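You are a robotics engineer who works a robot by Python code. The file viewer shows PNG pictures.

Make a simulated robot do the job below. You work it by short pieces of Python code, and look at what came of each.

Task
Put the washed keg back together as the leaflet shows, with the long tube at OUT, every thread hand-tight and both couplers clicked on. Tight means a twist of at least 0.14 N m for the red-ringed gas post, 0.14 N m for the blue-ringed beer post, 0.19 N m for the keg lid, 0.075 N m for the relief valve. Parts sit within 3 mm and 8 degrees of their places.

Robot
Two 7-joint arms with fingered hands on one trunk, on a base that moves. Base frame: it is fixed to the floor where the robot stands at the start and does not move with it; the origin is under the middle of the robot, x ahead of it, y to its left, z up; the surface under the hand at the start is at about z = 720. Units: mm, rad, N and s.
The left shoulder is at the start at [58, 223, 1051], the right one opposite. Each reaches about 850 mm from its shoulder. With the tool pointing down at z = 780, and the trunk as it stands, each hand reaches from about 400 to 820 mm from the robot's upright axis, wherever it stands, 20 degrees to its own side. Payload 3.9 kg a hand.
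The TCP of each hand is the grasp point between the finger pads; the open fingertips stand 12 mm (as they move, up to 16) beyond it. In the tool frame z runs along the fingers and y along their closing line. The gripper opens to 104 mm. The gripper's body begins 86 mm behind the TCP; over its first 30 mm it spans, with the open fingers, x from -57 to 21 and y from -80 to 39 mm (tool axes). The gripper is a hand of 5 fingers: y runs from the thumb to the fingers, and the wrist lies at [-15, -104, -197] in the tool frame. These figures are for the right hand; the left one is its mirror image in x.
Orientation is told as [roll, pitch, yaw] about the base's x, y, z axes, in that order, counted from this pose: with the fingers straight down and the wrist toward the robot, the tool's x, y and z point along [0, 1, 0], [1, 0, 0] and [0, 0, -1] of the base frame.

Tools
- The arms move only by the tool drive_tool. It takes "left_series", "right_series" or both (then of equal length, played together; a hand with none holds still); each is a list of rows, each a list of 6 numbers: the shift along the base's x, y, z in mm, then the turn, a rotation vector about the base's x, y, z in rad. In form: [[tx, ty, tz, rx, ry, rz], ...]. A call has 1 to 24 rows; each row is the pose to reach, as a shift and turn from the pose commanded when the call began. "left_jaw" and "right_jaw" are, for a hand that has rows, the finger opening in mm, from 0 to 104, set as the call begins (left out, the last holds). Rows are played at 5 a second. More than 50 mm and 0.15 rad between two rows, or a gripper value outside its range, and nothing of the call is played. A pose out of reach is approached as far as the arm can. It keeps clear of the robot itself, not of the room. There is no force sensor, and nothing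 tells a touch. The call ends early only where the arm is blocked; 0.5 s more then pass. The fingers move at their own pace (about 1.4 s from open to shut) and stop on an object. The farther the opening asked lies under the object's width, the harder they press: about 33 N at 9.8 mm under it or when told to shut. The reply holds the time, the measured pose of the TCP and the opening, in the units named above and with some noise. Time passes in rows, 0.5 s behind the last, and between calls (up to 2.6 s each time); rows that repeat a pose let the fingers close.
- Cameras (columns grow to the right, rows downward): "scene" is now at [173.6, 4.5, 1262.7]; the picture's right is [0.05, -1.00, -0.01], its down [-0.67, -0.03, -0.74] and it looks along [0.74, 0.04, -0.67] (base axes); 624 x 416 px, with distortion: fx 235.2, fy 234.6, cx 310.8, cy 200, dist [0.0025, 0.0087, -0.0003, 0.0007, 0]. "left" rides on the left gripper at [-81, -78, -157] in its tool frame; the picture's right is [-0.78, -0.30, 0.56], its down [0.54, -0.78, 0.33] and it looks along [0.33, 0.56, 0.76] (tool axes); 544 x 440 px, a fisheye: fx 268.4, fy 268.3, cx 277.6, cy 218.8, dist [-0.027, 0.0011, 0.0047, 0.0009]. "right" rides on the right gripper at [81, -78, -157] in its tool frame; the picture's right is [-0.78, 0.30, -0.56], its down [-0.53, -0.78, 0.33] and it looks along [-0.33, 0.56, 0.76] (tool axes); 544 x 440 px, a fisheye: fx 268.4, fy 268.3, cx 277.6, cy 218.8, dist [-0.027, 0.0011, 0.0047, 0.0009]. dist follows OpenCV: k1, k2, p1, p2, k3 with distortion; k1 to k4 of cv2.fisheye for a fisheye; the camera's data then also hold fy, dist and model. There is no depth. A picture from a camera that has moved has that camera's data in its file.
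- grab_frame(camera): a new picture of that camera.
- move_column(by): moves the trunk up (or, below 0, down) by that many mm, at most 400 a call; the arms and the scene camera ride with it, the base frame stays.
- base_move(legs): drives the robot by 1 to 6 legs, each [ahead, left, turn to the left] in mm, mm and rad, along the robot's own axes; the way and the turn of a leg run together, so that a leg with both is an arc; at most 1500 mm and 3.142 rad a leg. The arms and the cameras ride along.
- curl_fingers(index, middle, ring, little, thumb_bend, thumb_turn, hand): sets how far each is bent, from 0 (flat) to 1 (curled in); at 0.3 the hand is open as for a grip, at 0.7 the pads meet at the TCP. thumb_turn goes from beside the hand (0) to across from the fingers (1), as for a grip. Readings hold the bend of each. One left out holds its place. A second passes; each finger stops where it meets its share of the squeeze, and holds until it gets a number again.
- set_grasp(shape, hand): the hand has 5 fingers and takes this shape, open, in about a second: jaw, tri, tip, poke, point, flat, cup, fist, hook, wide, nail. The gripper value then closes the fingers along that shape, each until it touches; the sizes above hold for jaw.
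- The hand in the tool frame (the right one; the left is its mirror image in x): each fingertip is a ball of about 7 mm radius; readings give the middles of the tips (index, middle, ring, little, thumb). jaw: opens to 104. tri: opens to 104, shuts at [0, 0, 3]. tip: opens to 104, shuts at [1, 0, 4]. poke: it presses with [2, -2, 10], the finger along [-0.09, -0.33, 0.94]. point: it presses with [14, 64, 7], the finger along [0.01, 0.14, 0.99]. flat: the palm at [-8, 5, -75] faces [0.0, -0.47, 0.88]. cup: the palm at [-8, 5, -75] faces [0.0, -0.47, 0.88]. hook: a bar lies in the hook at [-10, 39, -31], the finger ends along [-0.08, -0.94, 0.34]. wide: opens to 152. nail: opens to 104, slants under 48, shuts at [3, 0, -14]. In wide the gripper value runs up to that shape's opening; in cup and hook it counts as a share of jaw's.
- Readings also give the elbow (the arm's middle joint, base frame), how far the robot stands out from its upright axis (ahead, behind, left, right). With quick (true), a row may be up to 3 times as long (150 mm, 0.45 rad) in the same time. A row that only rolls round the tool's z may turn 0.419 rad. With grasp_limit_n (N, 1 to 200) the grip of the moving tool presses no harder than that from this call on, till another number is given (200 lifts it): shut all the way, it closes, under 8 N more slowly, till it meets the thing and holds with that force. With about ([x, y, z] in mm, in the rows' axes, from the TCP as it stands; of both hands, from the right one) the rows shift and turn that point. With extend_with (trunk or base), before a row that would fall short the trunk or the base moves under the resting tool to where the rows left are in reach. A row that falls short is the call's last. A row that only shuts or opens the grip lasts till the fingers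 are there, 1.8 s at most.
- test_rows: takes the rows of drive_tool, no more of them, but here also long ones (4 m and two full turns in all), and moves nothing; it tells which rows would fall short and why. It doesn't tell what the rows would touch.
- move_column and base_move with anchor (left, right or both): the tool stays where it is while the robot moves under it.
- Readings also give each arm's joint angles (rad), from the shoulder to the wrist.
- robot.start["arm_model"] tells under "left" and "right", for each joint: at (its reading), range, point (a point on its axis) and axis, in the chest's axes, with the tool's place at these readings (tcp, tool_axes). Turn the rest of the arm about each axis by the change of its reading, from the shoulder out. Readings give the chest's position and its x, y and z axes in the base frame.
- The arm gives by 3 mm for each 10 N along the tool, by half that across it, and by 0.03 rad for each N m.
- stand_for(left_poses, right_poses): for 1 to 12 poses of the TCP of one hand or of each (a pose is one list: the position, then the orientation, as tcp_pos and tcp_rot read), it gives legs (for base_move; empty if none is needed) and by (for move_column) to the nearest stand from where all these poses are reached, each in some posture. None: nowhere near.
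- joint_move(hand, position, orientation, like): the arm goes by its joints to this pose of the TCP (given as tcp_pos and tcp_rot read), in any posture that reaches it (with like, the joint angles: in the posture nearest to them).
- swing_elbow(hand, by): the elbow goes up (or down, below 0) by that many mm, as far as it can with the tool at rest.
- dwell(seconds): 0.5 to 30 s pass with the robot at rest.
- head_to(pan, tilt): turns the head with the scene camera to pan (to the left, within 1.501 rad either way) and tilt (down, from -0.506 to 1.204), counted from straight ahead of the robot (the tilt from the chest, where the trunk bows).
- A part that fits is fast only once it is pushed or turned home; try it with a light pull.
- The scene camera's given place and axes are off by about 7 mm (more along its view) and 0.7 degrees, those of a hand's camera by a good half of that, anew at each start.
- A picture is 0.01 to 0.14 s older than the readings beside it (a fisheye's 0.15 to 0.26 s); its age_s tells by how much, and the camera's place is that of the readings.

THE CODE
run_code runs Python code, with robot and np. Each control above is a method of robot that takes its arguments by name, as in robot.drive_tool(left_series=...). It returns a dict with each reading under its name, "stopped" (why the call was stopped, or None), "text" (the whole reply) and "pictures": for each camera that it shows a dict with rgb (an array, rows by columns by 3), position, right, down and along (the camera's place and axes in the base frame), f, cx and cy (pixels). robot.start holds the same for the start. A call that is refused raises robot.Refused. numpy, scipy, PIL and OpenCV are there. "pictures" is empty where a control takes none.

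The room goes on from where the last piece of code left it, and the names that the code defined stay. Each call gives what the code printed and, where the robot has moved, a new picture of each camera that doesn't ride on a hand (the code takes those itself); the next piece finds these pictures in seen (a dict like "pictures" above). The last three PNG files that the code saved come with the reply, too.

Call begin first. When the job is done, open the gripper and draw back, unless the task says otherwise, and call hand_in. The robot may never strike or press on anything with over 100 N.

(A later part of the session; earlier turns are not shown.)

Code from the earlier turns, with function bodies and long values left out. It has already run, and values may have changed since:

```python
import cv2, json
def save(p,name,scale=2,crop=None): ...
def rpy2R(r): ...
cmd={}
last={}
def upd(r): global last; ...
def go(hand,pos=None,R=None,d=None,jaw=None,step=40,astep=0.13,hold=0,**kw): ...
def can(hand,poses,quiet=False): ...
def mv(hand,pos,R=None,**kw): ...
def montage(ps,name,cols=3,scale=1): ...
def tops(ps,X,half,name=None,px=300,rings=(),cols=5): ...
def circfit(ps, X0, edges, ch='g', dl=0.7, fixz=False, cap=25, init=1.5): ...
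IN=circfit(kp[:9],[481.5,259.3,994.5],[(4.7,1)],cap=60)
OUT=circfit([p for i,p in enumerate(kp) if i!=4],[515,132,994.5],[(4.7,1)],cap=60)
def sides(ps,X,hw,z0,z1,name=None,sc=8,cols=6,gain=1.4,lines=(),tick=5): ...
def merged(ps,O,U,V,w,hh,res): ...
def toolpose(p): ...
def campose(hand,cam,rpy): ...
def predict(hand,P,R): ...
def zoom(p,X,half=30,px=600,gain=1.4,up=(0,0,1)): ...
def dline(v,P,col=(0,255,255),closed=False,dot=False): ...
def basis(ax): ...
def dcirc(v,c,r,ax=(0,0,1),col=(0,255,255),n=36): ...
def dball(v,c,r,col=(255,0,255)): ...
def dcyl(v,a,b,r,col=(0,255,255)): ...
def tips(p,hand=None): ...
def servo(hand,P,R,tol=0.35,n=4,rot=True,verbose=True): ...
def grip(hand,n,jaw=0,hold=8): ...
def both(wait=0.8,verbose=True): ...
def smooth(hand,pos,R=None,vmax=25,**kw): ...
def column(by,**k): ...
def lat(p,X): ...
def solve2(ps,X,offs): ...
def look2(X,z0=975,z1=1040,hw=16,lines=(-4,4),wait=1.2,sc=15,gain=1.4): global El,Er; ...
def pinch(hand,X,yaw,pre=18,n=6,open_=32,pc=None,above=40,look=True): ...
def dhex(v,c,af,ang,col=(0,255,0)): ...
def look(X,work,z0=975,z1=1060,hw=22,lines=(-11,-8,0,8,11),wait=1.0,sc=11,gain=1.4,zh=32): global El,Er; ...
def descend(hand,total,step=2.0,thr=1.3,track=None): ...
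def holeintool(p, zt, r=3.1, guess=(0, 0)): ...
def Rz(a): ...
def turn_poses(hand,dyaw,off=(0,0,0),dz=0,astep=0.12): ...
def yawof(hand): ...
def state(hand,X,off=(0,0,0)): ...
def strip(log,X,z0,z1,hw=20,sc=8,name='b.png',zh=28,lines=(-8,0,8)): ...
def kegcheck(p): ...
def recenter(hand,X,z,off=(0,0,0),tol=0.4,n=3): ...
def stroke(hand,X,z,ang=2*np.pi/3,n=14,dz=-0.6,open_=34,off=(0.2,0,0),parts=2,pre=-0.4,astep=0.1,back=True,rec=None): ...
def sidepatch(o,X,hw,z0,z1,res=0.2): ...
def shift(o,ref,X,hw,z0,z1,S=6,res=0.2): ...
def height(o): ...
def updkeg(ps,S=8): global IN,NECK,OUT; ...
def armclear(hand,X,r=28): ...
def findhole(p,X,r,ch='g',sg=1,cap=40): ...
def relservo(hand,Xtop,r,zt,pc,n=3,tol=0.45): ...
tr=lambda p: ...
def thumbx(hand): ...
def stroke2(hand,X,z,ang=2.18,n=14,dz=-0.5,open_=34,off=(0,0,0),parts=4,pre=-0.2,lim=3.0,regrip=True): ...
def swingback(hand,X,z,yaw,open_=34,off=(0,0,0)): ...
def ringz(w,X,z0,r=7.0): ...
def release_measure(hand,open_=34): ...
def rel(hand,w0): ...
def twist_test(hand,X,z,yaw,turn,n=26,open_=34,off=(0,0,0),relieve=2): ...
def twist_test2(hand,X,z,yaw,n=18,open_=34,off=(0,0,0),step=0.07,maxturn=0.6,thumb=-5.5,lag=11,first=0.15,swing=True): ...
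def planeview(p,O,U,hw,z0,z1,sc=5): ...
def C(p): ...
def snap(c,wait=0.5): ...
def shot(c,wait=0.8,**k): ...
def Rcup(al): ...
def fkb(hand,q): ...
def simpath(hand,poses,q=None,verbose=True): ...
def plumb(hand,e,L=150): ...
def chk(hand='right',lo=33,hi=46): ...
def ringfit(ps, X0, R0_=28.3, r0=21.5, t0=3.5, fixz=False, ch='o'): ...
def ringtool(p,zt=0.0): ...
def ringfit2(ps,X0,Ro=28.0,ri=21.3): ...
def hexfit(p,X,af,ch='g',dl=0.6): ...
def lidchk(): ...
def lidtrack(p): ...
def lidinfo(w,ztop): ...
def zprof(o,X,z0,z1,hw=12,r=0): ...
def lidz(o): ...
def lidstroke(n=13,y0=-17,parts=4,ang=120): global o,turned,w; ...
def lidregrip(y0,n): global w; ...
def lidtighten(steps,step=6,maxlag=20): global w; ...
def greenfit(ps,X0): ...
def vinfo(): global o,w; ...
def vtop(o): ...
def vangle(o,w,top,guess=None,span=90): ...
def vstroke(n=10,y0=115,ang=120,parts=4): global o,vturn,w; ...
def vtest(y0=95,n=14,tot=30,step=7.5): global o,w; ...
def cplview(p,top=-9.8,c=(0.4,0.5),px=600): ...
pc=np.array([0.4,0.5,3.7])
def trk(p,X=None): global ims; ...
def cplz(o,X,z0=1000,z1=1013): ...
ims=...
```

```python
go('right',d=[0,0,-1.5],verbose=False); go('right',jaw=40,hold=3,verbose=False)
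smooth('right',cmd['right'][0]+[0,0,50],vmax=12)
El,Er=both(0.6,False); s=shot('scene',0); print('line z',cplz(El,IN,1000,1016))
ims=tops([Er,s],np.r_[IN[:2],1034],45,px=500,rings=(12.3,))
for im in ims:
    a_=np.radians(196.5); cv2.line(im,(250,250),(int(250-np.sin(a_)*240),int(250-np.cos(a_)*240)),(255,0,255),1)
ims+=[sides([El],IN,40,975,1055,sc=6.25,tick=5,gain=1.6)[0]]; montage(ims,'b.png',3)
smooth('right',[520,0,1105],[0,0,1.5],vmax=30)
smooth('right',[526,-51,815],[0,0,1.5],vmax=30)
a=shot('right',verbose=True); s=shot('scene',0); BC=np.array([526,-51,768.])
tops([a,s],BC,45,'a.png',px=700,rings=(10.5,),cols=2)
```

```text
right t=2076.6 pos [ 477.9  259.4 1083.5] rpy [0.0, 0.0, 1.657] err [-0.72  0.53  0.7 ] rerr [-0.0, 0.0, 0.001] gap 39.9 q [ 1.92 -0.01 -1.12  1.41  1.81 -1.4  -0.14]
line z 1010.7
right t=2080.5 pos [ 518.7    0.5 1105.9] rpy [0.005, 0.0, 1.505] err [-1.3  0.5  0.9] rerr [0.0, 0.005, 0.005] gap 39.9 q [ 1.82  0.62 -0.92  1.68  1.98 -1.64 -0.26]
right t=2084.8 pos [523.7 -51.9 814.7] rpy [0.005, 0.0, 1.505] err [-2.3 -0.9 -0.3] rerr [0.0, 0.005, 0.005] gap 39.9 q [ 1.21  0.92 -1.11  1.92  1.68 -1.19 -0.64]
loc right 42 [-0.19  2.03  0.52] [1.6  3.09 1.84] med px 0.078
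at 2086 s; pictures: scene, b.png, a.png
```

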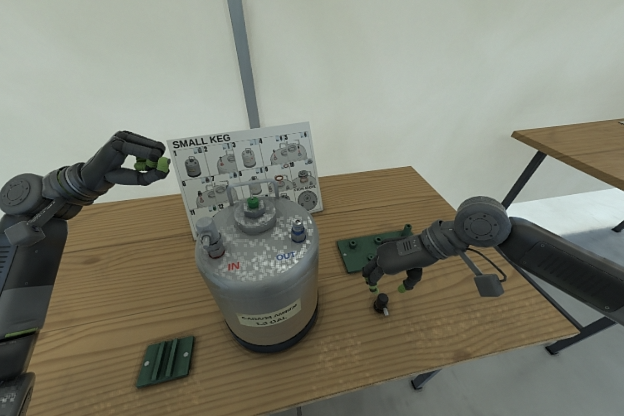

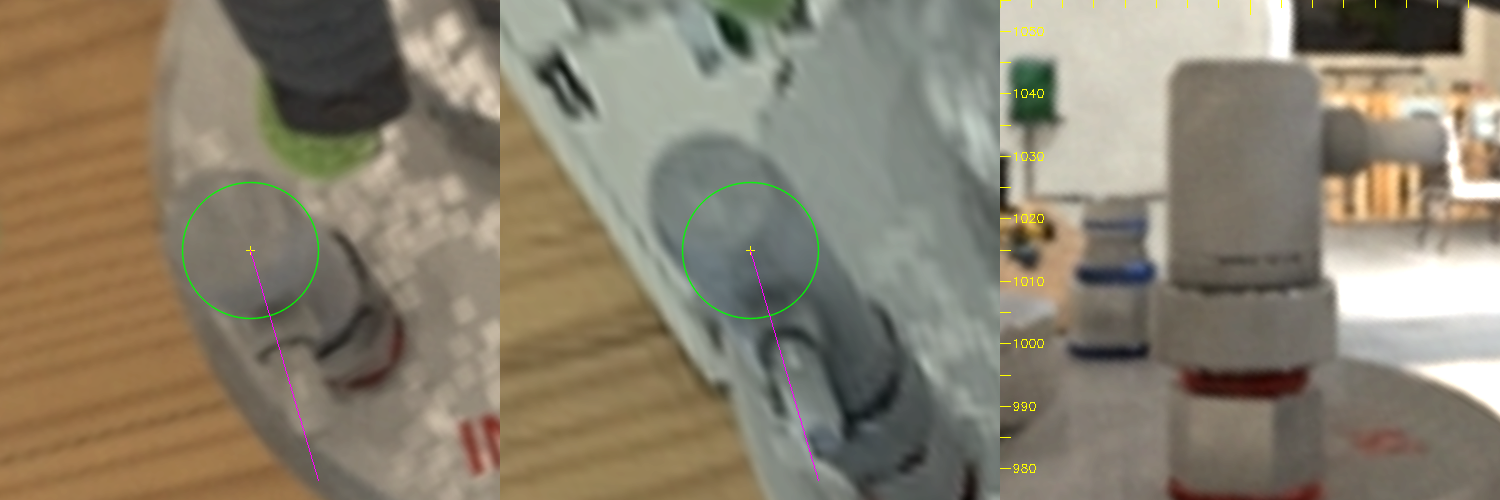

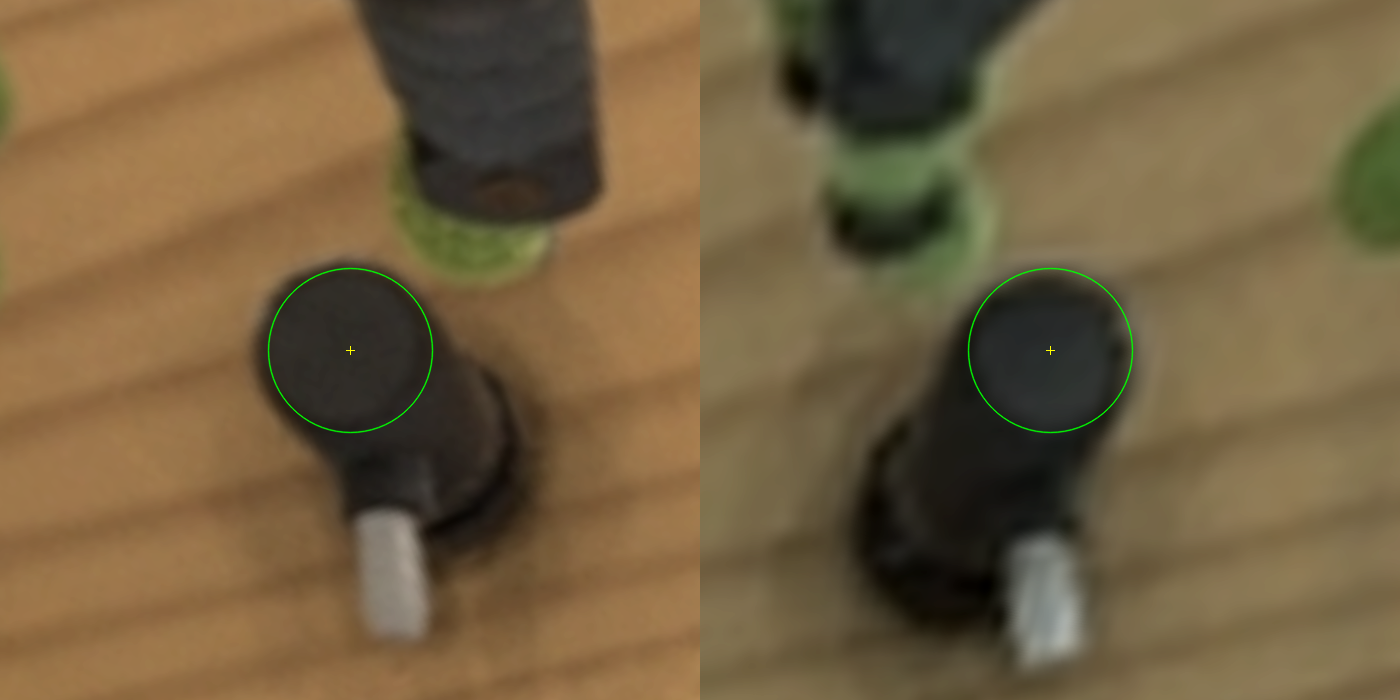

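```python
BC=np.array([525.8,-50.6,768.0]); Rg=rpy2R([0,0,np.radians(85)]); Pg=np.r_[BC[:2],753.5]-Rg@pc
mv('right',Pg+[0,0,35],Rg,jaw=44,verbose=False)
a=servo('right',Pg+[0,0,35],Rg,tol=0.6,n=2,rot=True)
go('right',d=[0,0,-35],step=7)
a=servo('right',Pg,Rg,tol=0.5,n=1,rot=False) if shot('right',0.5)['nlm']>8 else shot('right')
go('right',jaw=31,hold=2,verbose=False); v0=cplview(shot('right',0.5),top=-11)
grip('right',16,hold=4); a=shot('right',0.5)
go('right',d=[0,0,20],step=5); b=shot('right',0.5)
montage([v0,cplview(a,top=-11),cplview(b,top=-11)],'a.png',3)
```

```text
servo 0 nlm 41 e [ 2.07 -2.   -1.06] er [-0.65 -5.68  2.8 ]
servo 1 nlm 41 e [-0.86  0.57 -0.45] er [-0.22  1.27  2.54]
servo 2 nlm 41 e [-0.47  0.26 -0.01] er [-1.16  1.83  1.18]
right t=2090.7 pos [525.2 -52.9 755.5] rpy [-0.003, -0.001, 1.483] err [-2.16 -0.34 -0.19] rerr [0.001, 0.003, -0.003] gap 42.9 q [ 1.1   0.9  -1.14  1.87  1.59 -1.08 -0.7 ]
servo 0 nlm 40 e [-1.42  0.2   0.88] er [-1.84  2.69  0.48]
servo 1 nlm 40 e [ 0.11 -0.06 -0.07] er [-1.8   2.98  1.37]
gap 14.5 [[8.7, 13.9, 3.6], [-9.7, 14.1, 4.1], [-24.9, -6.5, -62.9], [-36.1, -7.1, -68.2], [0.4, -17.9, 2.9]] [0.65, 0.64, 1.0, 1.0, 0.63, 1.0]
right t=2098.2 pos [524.7 -51.8 775.9] rpy [-0.003, -0.001, 1.483] err [-1.25  0.56 -0.67] rerr [0.001, 0.003, -0.003] gap 14.0 q [ 1.13  0.92 -1.12  1.9   1.61 -1.12 -0.66]
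at 2099 s; pictures: scene, a.png
```

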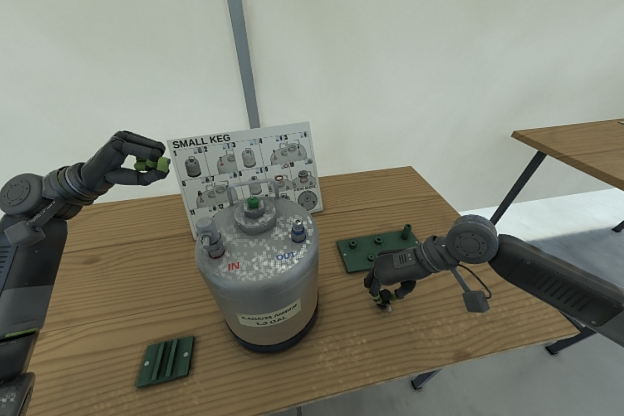

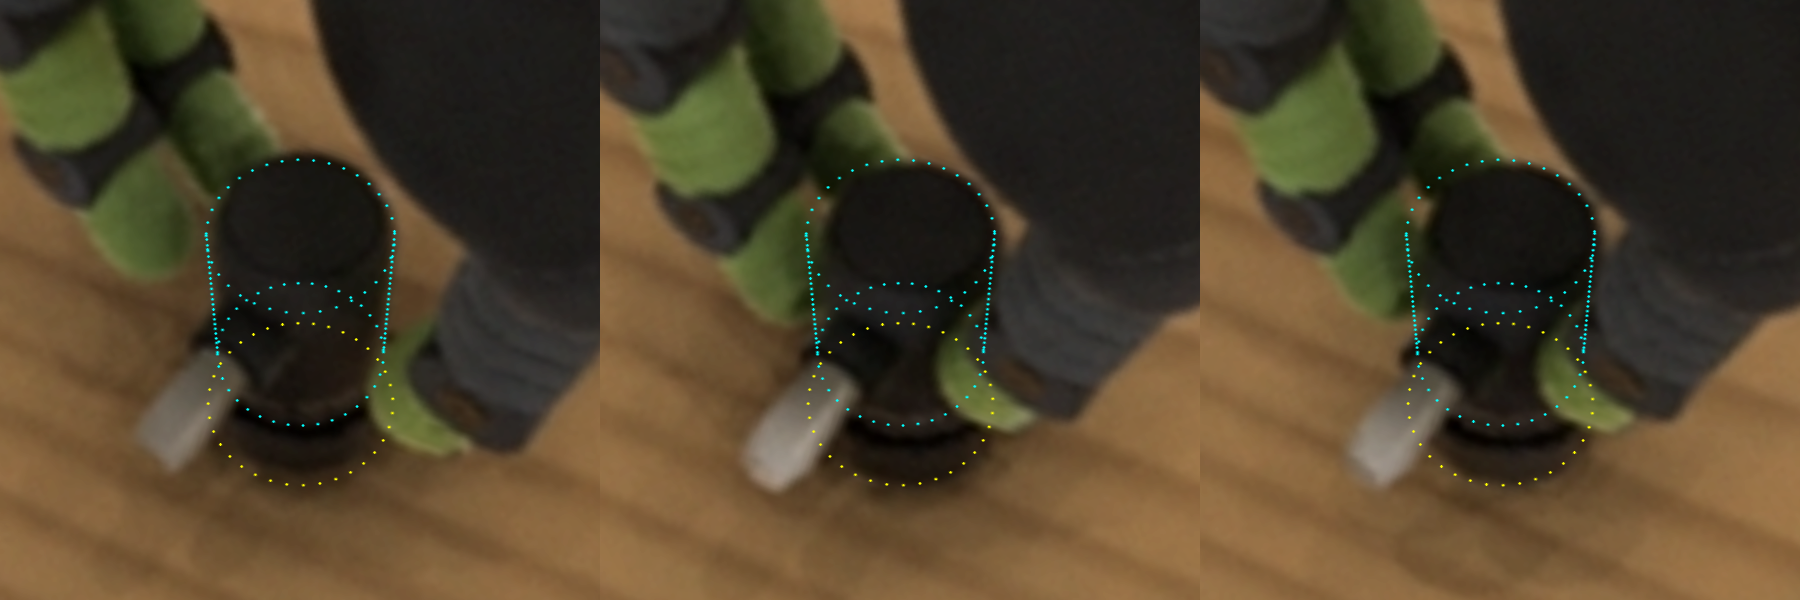

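```python
YC=np.radians(93.5)
print(can('right',[([520,-50,1085],[0,0,YC]),([OUT[0],OUT[1],1085],[0,0,YC]),([OUT[0],OUT[1],1020],[0,0,YC])]))
smooth('right',[520,-50,1088],[0,0,YC],vmax=25); chk('right',11,22)
smooth('right',[OUT[0],OUT[1],1088],vmax=18); chk('right',11,22)
smooth('right',[OUT[0]+1,OUT[1],1066],vmax=10); chk('right',11,22)
El,Er=both(0.7); s=shot('scene',0); print(toolpose(Er)[0],kegcheck(s))
sides([El,s,Er],OUT,30,975,1085,'b.png',sc=9,cols=3,lines=(-14.5,-12.3,0,12.3,14.5),tick=5,gain=1.8)
```

```text
True
right t=2103.1 pos [ 518.9  -50.  1087. ] rpy [0.002, 0.003, 1.627] err [-1.1  0.  -1. ] rerr [-0.003, 0.002, -0.005] gap 13.7 q [ 1.78  0.73 -0.92  1.67  2.07 -1.69 -0.47]
   13.7 [[8.9, 13.3, 5.2], [-9.1, 14.1, 4.5], [0.4, -17.9, 2.9]]
right t=2107.2 pos [ 512.6  132.  1088. ] rpy [0.002, 0.003, 1.629] err [-2.38 -0.34  0.  ] rerr [-0.003, 0.002, -0.003] gap 13.7 q [ 1.86  0.3  -1.05  1.56  1.9  -1.5  -0.25]
   13.7 [[8.9, 13.3, 5.2], [-9.1, 14.1, 4.5], [0.4, -17.9, 2.9]]
right t=2108.6 pos [ 514.6  131.9 1066.6] rpy [0.004, 0.003, 1.629] err [-1.38 -0.44  0.6 ] rerr [-0.003, 0.004, -0.003] gap 13.7 q [ 1.81  0.32 -1.07  1.6   1.87 -1.48 -0.25]
   13.7 [[9.4, 13.4, 4.3], [-9.1, 14.1, 4.5], [0.4, -17.9, 2.9]]
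loc left 27 [-0.59  0.49  1.45] [-2.92  0.95 -0.45] med px 0.065
loc right 17 [-2.55  0.34 -1.62] [ 2.24 -1.43  2.67] med px 0.09
[ 515.25  132.23 1065.37] [[0.4, -0.4], [0.5, -0.2]]
at 2109 s; pictures: scene, b.png
```

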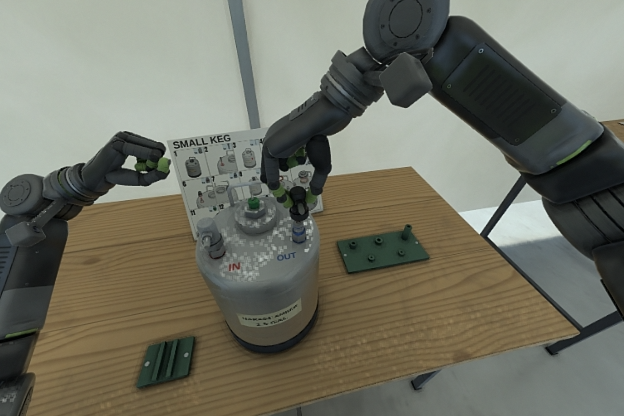

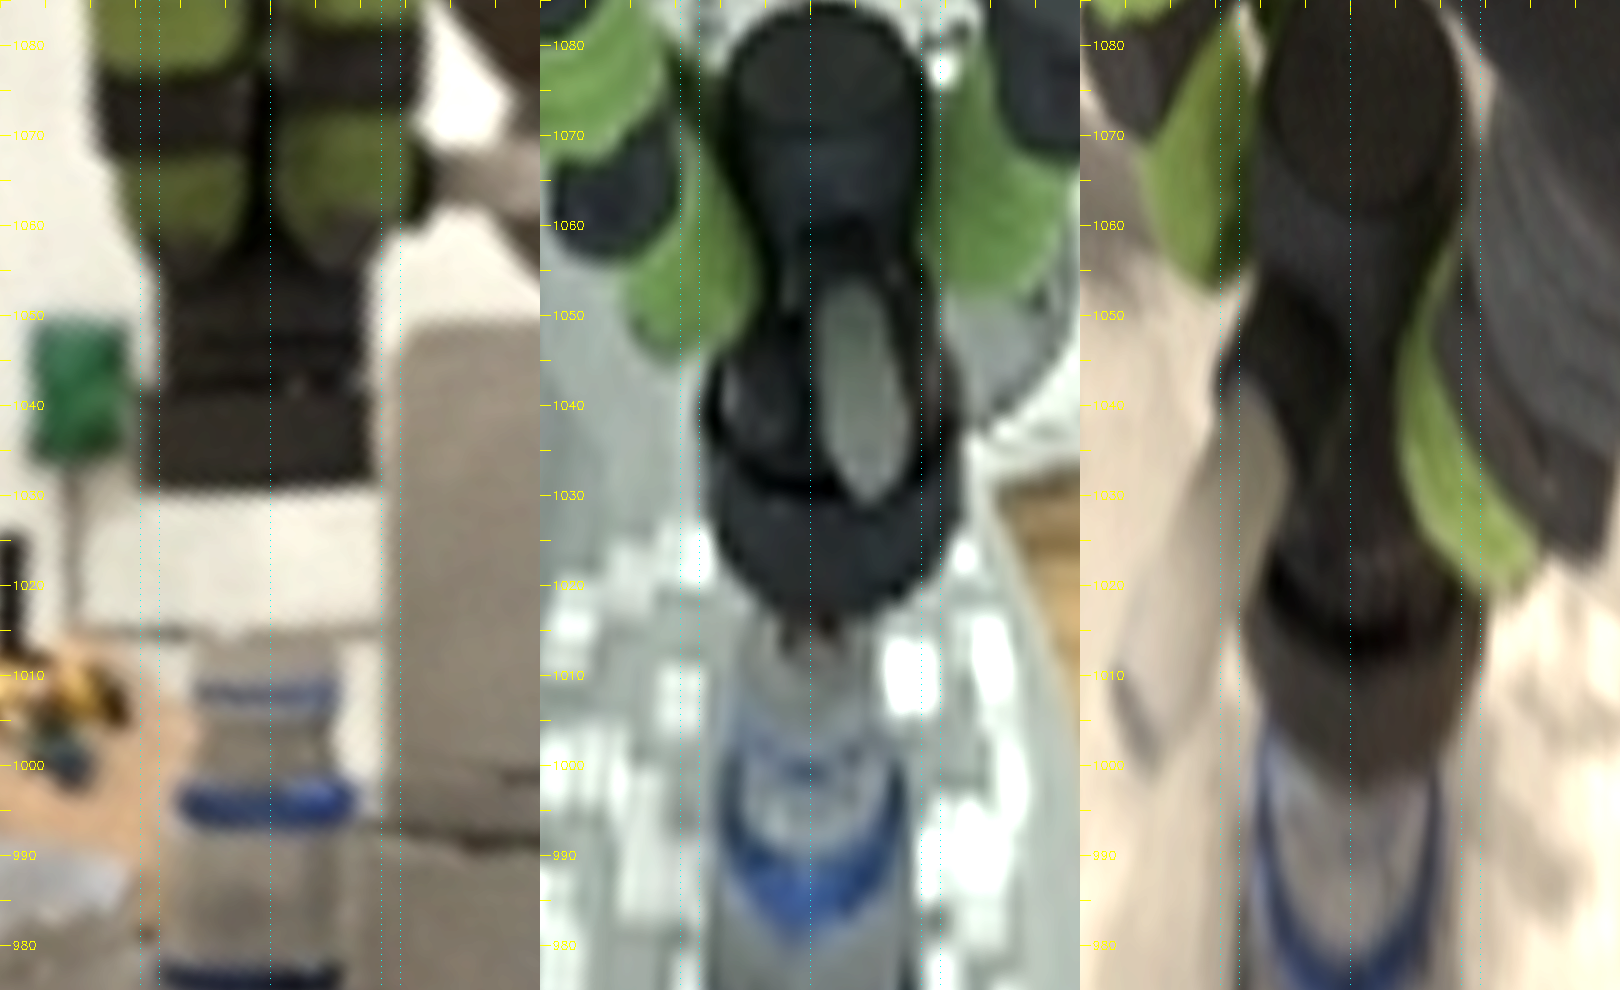

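```python
go('right',d=[-0.1,2.4,-14.3],step=4,verbose=False)
El,Er=both(0.7,False); s=shot('scene',0); print(toolpose(Er)[0])
sides([El,s,Er],OUT,25,985,1065,'b.png',sc=12,cols=3,lines=(-14.5,-8.3,0,8.3,14.5),tick=5,gain=1.8)
```

```text
[ 514.62  133.72 1051.04]
at 2111 s; pictures: scene, b.png
```

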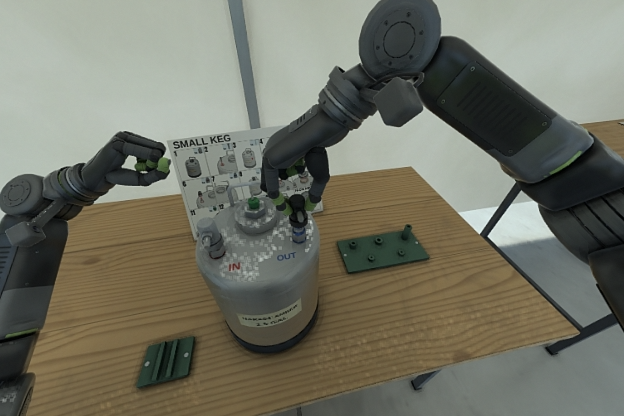

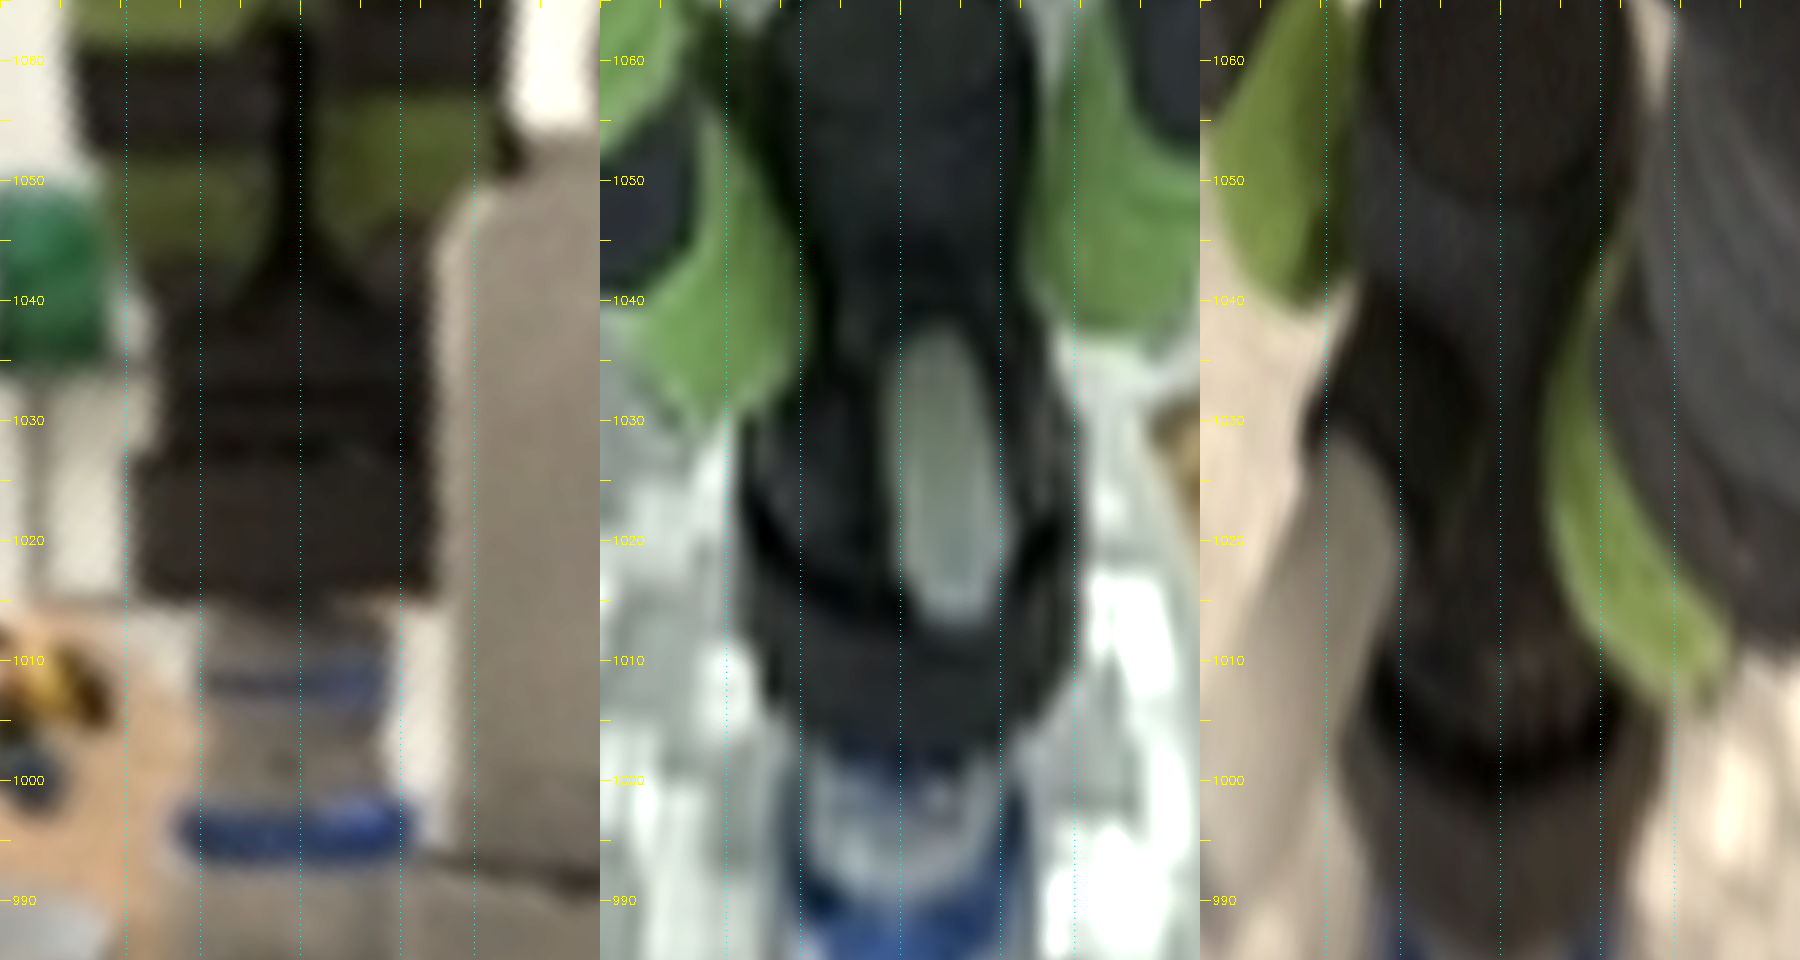

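```python
go('right',d=[0.7,0.8,0],jaw=0,grasp_limit_n=24,verbose=False)
ims=[]
p=descend('right',22,2.0,thr=1.6,track=lambda p: trk(p,OUT))
montage(ims,'b.png',6)
```

```text
down 2.0 tool [ 515.46  135.21 1049.62] lag [-0.29  0.08  0.55] read 0.3 [3.9, 3.1, 2.5] nlm 16
down 4.0 tool [ 515.71  135.42 1047.15] lag [-0.05  0.3   0.08] read -0.4 [3.9, 3.1, 2.5] nlm 15
down 6.0 tool [ 515.88  134.4  1046.09] lag [ 0.12 -0.73  1.02] read 0.8 [3.9, 3.1, 2.9] nlm 15
down 8.0 tool [ 515.83  134.31 1043.78] lag [ 0.07 -0.82  0.71] read 0.3 [3.9, 3.1, 2.9] nlm 15
down 10.0 tool [ 515.07  134.76 1041.29] lag [-0.68 -0.37  0.22] read -0.1 [3.9, 3.1, 2.9] nlm 16
down 12.0 tool [ 515.47  134.92 1039.6 ] lag [-0.28 -0.21  0.53] read 0.3 [3.9, 3.5, 2.9] nlm 16
down 14.0 tool [ 515.74  134.81 1037.32] lag [-0.02 -0.32  0.25] read 0.0 [3.9, 3.5, 2.8] nlm 16
down 16.0 tool [ 515.88  134.91 1034.86] lag [ 0.12 -0.21 -0.21] read 0.1 [3.9, 3.5, 2.8] nlm 16
down 18.0 tool [ 515.74  134.86 1033.55] lag [-0.01 -0.27  0.48] read -0.1 [3.9, 3.5, 2.8] nlm 16
down 20.0 tool [ 515.08  134.29 1033.24] lag [-0.68 -0.83  2.17] read 2.1 [4.0, 4.0, 2.4] nlm 16
contact
at 2125 s; pictures: scene, b.png
```

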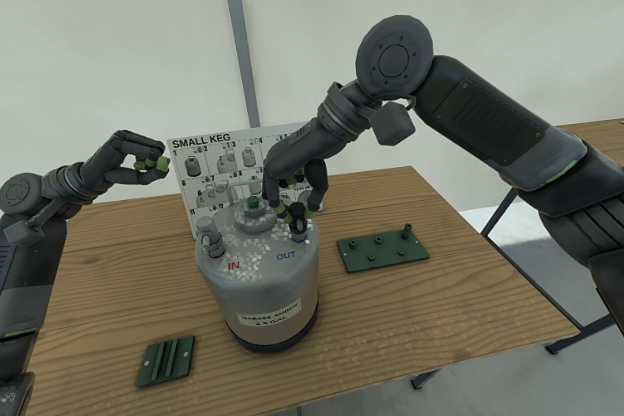

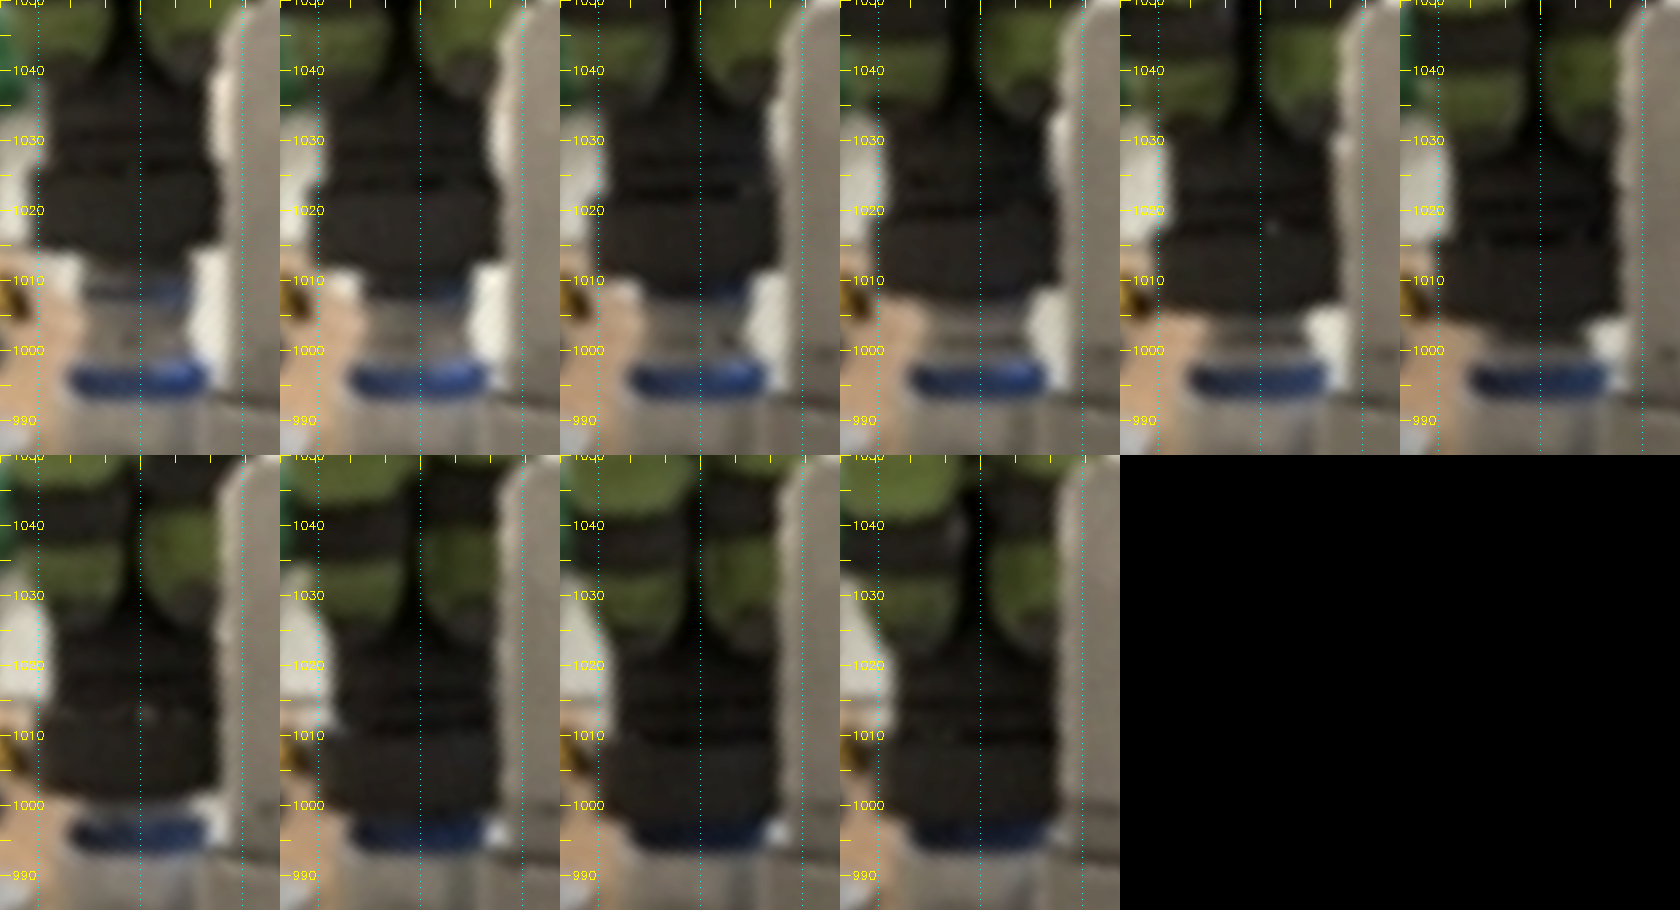

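```python
ims=[]
def rep(k):
    global ims
    El,Er=both(0.5,False); P,R=toolpose(Er)
    print(k,'tool',P,'lag',P-cmd['right'][0],[last['right_fingertips'][i] for i in (0,1,4)])
    ims+=sides([El],OUT,20,985,1050,sc=7,lines=(-14.5,0,14.5),tick=5,gain=2.0)
for k in range(4):
    go('right',d=[0,0,-1.6],step=1.6,verbose=False); rep(k)
go('right',d=[-0.4,-0.5,6.8],step=1.5,verbose=False); go('right',jaw=0,grasp_limit_n=16,verbose=False)
for k in range(4):
    rep('pull%d'%k)
    if k<3: go('right',d=[0,0,1.2],verbose=False)
montage(ims,'b.png',4); print(kegcheck(shot('scene',0)))
```

```text
0 tool [ 514.94  134.23 1033.11] lag [-1.64 -1.31  3.01] [[10.8, 11.5, 4.0], [-9.6, 13.6, 4.0], [2.0, -18.0, 2.4]]
1 tool [ 514.95  134.24 1032.71] lag [-1.63 -1.3   4.21] [[10.1, 10.8, 4.4], [-10.0, 12.1, 3.6], [1.5, -17.9, 2.7]]
2 tool [ 514.57  134.18 1032.17] lag [-2.   -1.37  5.27] [[10.1, 10.8, 4.4], [-10.4, 12.4, 3.8], [1.5, -17.9, 2.7]]
3 tool [ 514.46  134.31 1032.02] lag [-2.11 -1.24  6.72] [[10.1, 10.8, 4.4], [-10.4, 12.4, 3.8], [1.5, -17.9, 2.7]]
pull0 tool [ 514.46  134.05 1033.32] lag [-1.72 -0.99  1.22] [[7.4, 12.5, 3.9], [-7.9, 13.8, 4.1], [1.5, -17.9, 2.7]]
pull1 tool [ 514.64  134.06 1033.39] lag [-1.54 -0.99  0.09] [[7.4, 12.5, 3.9], [-7.9, 13.8, 4.1], [1.5, -17.9, 2.7]]
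pull2 tool [ 514.53  134.4  1033.36] lag [-1.65 -0.64 -1.14] [[7.4, 12.5, 3.9], [-7.9, 13.8, 4.1], [1.5, -17.9, 2.7]]
pull3 tool [ 514.74  134.1  1033.66] lag [-1.43 -0.95 -2.04] [[7.4, 12.5, 3.9], [-7.9, 13.8, 4.1], [1.5, -17.9, 2.7]]
[[0.5, -0.4], [0.7, -0.3]]
at 2134 s; pictures: scene, b.png
```

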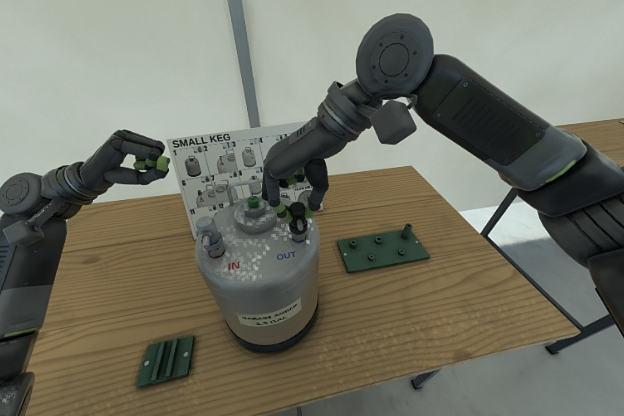

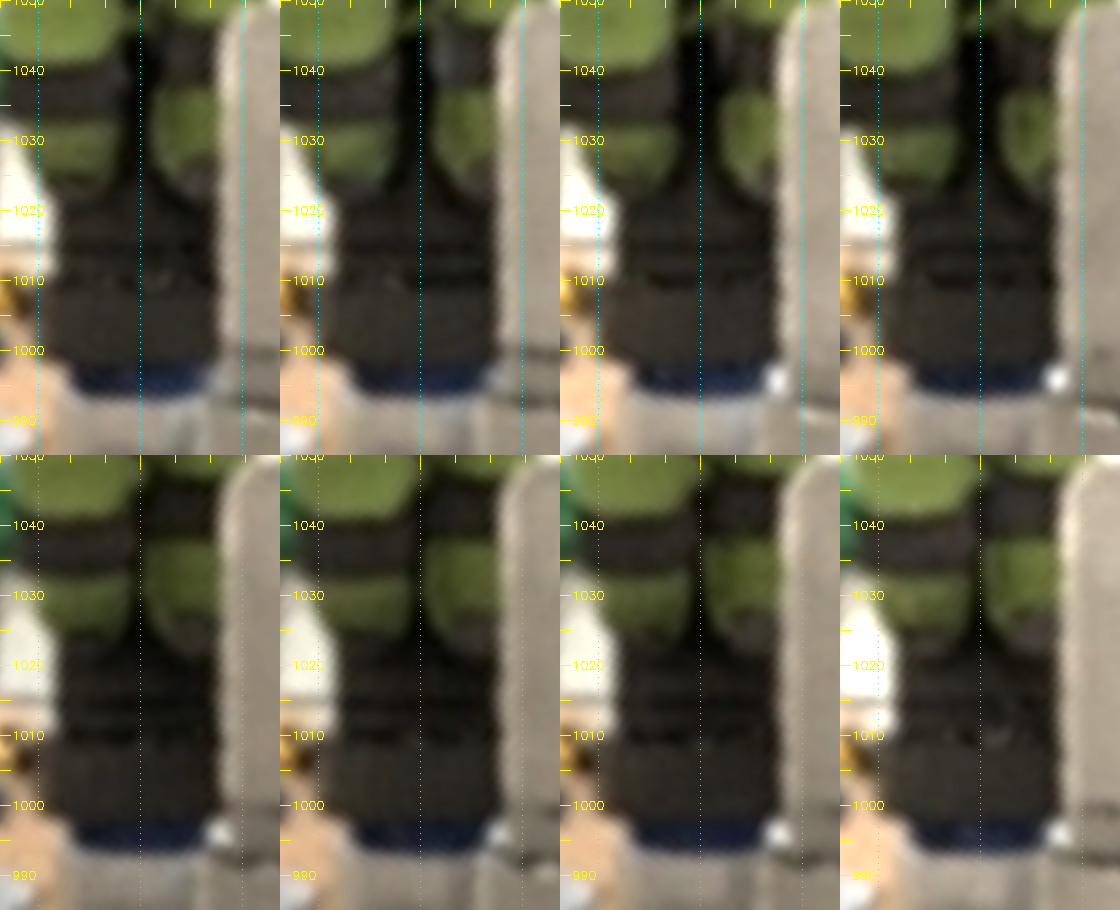

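```python
go('right',d=[-0.5,-0.3,-1.8],verbose=False); go('right',jaw=40,hold=3,verbose=False)
smooth('right',cmd['right'][0]+[0,0,55],vmax=12)
El,Er=both(0.6,False); s=shot('scene',0)
ims=tops([Er,s],np.r_[OUT[:2],1034],45,px=500,rings=(12.3,))
for im in ims:
    a_=np.radians(196.5); cv2.line(im,(250,250),(int(250-np.sin(a_)*240),int(250-np.cos(a_)*240)),(255,0,255),1)
montage(ims,'a.png',2)
mv('right',[560,20,1110],[0,0,1.4],step=25,verbose=False)
upd(robot.set_grasp(shape='fist',hand='right'))
O2=campose('right',[440,-90,1035],[0,-1.25,1.1]); mv('right',O2[0],O2[1],step=25)
mv('left',cmd['left'][0]+[25,20,0],step=20,verbose=False)
El,Er=both(0.8); s=shot('scene',0); KC=np.array([520,200,1010.])
ims=sides([El,Er],KC,105,955,1060,sc=4.4,tick=10,gain=1.5); montage(ims,'b.png',2)
montage([zoom(s,KC,120,900)],'c.png',1); print(kegcheck(s), 'lid skirt',lidz(Er),lidz(El))
```

```text
right t=2139.0 pos [ 514.   134.5 1088.7] rpy [0.005, 0.002, 1.634] err [-1.68 -0.24 -0.2 ] rerr [-0.002, 0.005, 0.002] gap 39.6 q [ 1.86  0.3  -1.04  1.55  1.9  -1.51 -0.25]
right t=2146.1 pos [ 587.3   30.9 1056.8] rpy [-0.002, -1.246, 1.101] err [-1.48 -0.85 -0.23] rerr [-0.004, 0.001, -0.001] gap 0.5 q [ 0.76  0.72 -0.46  2.05  2.02 -0.37 -0.83]
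loc left 31 [-0.17  0.45  1.2 ] [-1.18  0.94  2.2 ] med px 0.089
loc right 40 [-0.24  3.29  1.64] [2.36 0.39 0.87] med px 0.09
[[1.0, -0.5], [0.9, -0.6]] lid skirt 980.1 980.1
at 2149 s; pictures: scene, a.png, b.png, c.png
```

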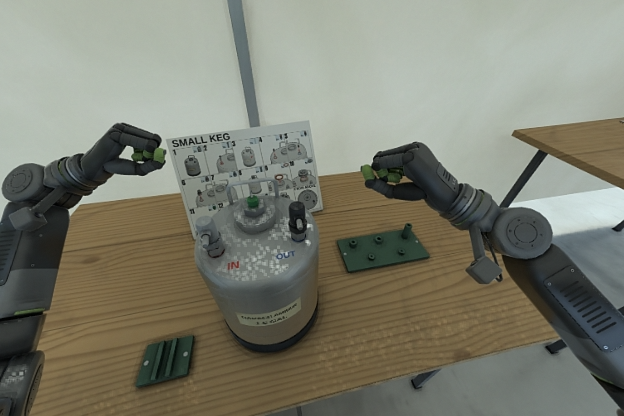

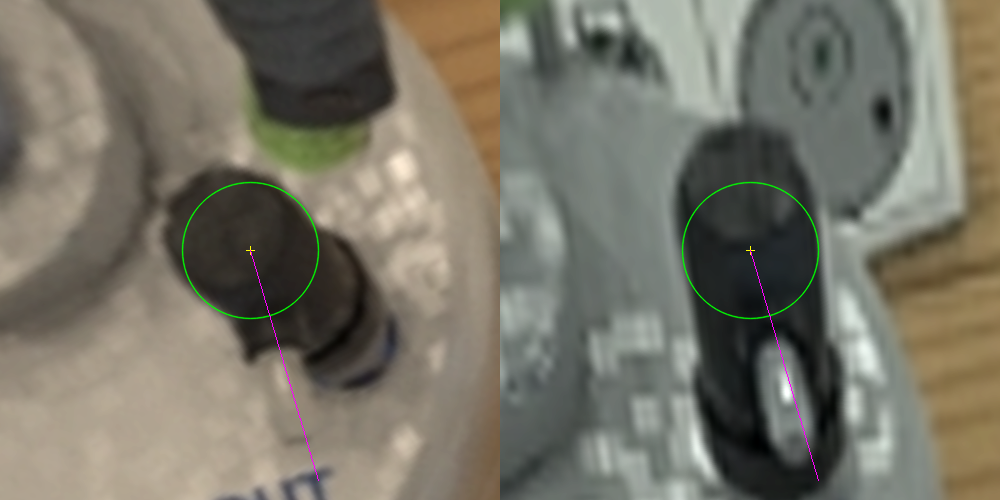

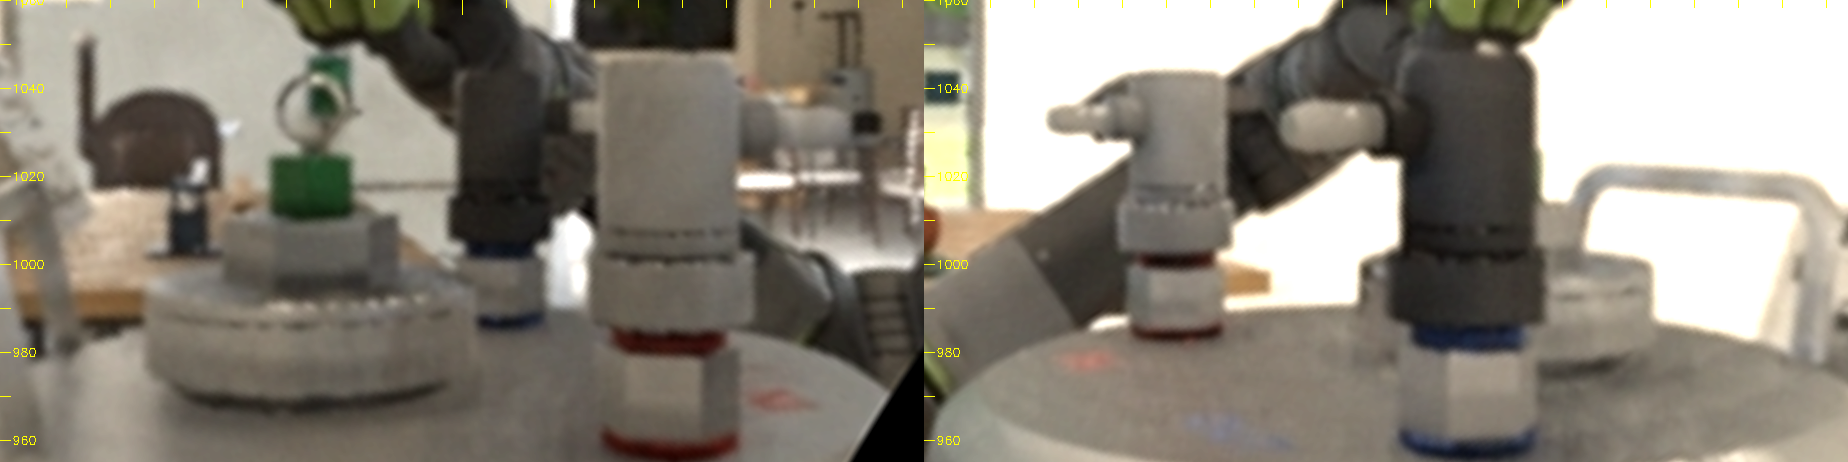

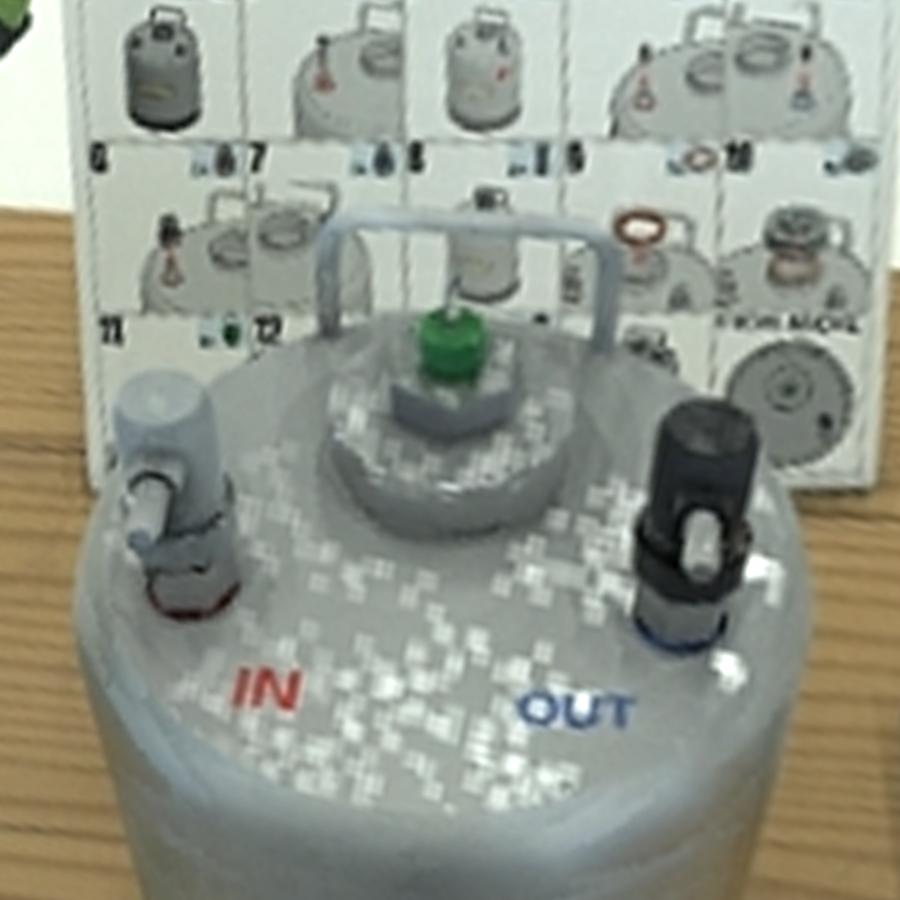

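```python
mv('right',[570,-100,1090],O2[1],step=30,verbose=False); mv('right',[500,-260,1050],[0,0,0.6],step=30)
mv('left',[590,460,1100],cmd['left'][1],step=30,verbose=False); mv('left',[480,540,1020],[0,0,-0.6],step=30)
for hd in ('left','right'):
    upd(robot.set_grasp(shape='jaw',hand=hd)); go(hd,jaw=100,hold=3)
s=shot('scene',2.0); print(kegcheck(s)); save(s,'a.png',2.5)
```

```text
right t=2152.7 pos [ 496.8 -261.  1049.2] rpy [0.003, 0.003, 0.601] err [-3.2 -1.  -0.8] rerr [0.001, 0.004, 0.001] gap 0.5 q [ 0.24  1.86  0.3   1.95  2.09 -1.18 -0.14]
left t=2156.7 pos [ 478.2  540.1 1021.2] rpy [-0.004, 0.005, -0.591] err [-1.8  0.1  1.2] rerr [-0.001, 0.006, 0.009] gap 0.0 q [ 0.23  1.45  0.55  1.79  1.82 -1.61 -0.31]
left t=2159.4 pos [ 479.8  539.6 1021.3] rpy [-0.006, 0.006, -0.589] err [-0.2 -0.4  1.3] rerr [-0.002, 0.008, 0.011] gap 95.6 q [ 0.23  1.45  0.55  1.79  1.82 -1.61 -0.31]
right t=2162.1 pos [ 498.7 -259.5 1050.6] rpy [0.004, 0.002, 0.604] err [-1.3  0.5  0.6] rerr [0.002, 0.004, 0.004] gap 97.0 q [ 0.24  1.86  0.3   1.95  2.09 -1.17 -0.15]
[[0.6, -0.4], [0.7, -0.4]]
at 2164 s; pictures: scene, a.png
```

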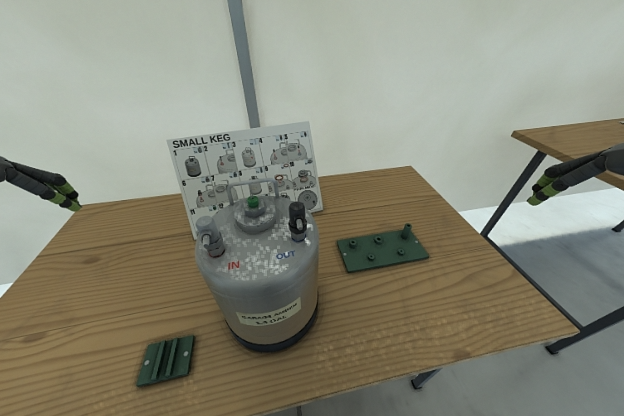

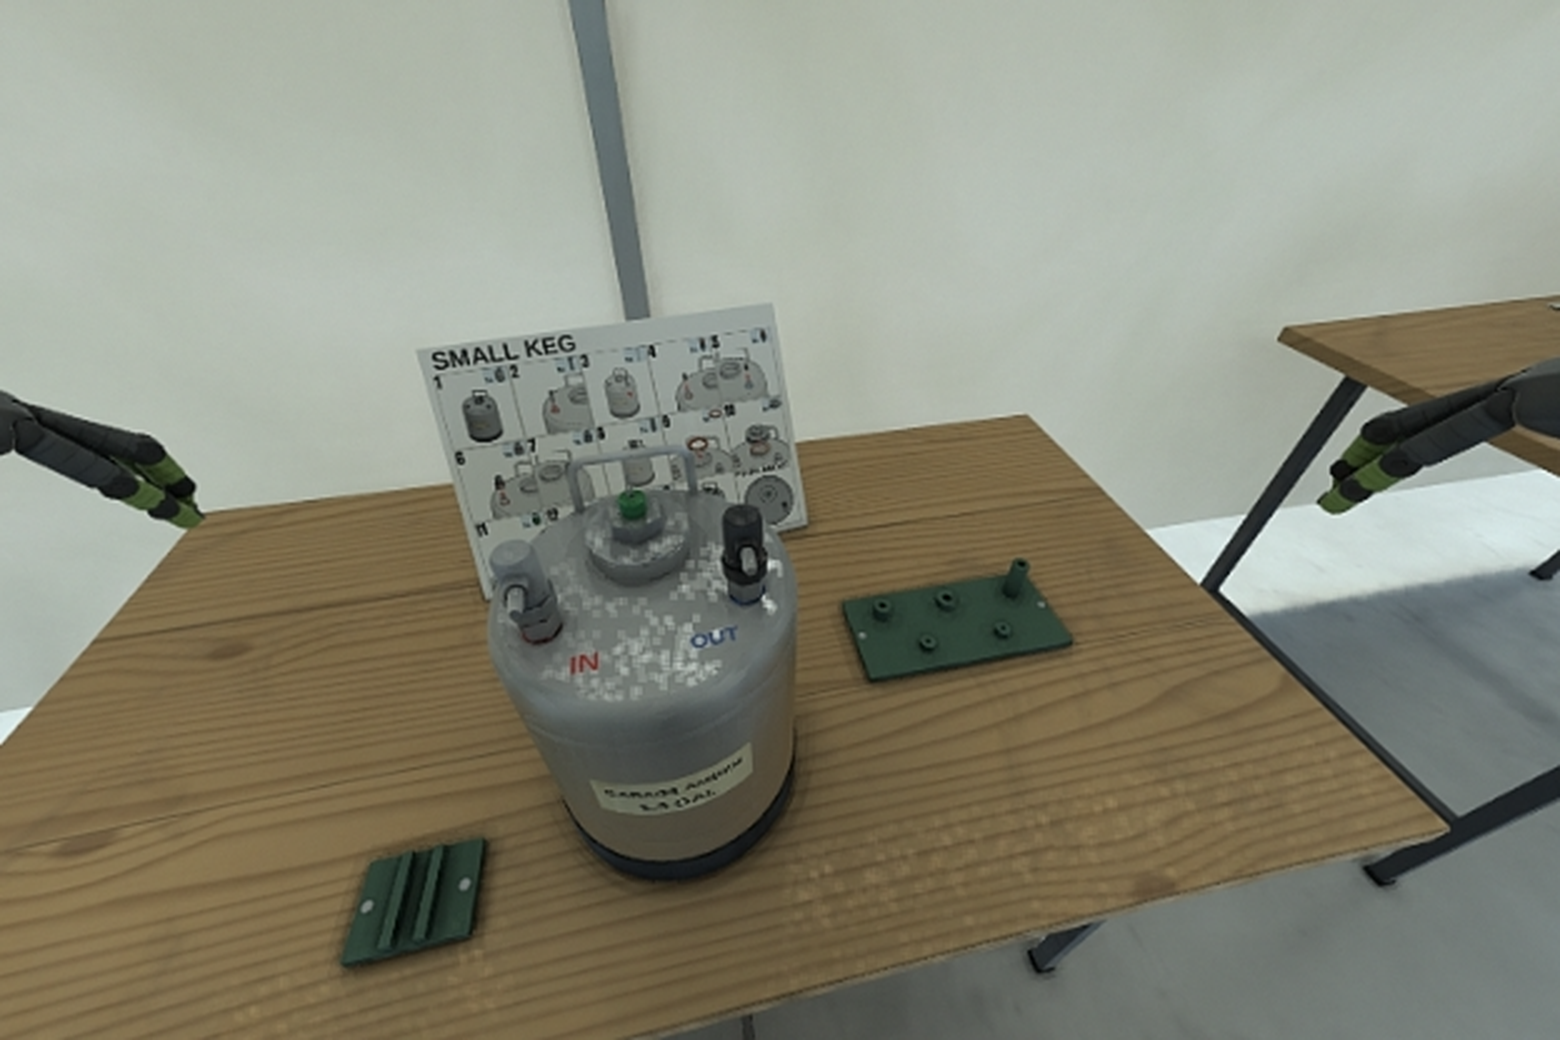

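Request:
hand_in()

```text
Handed in.
```

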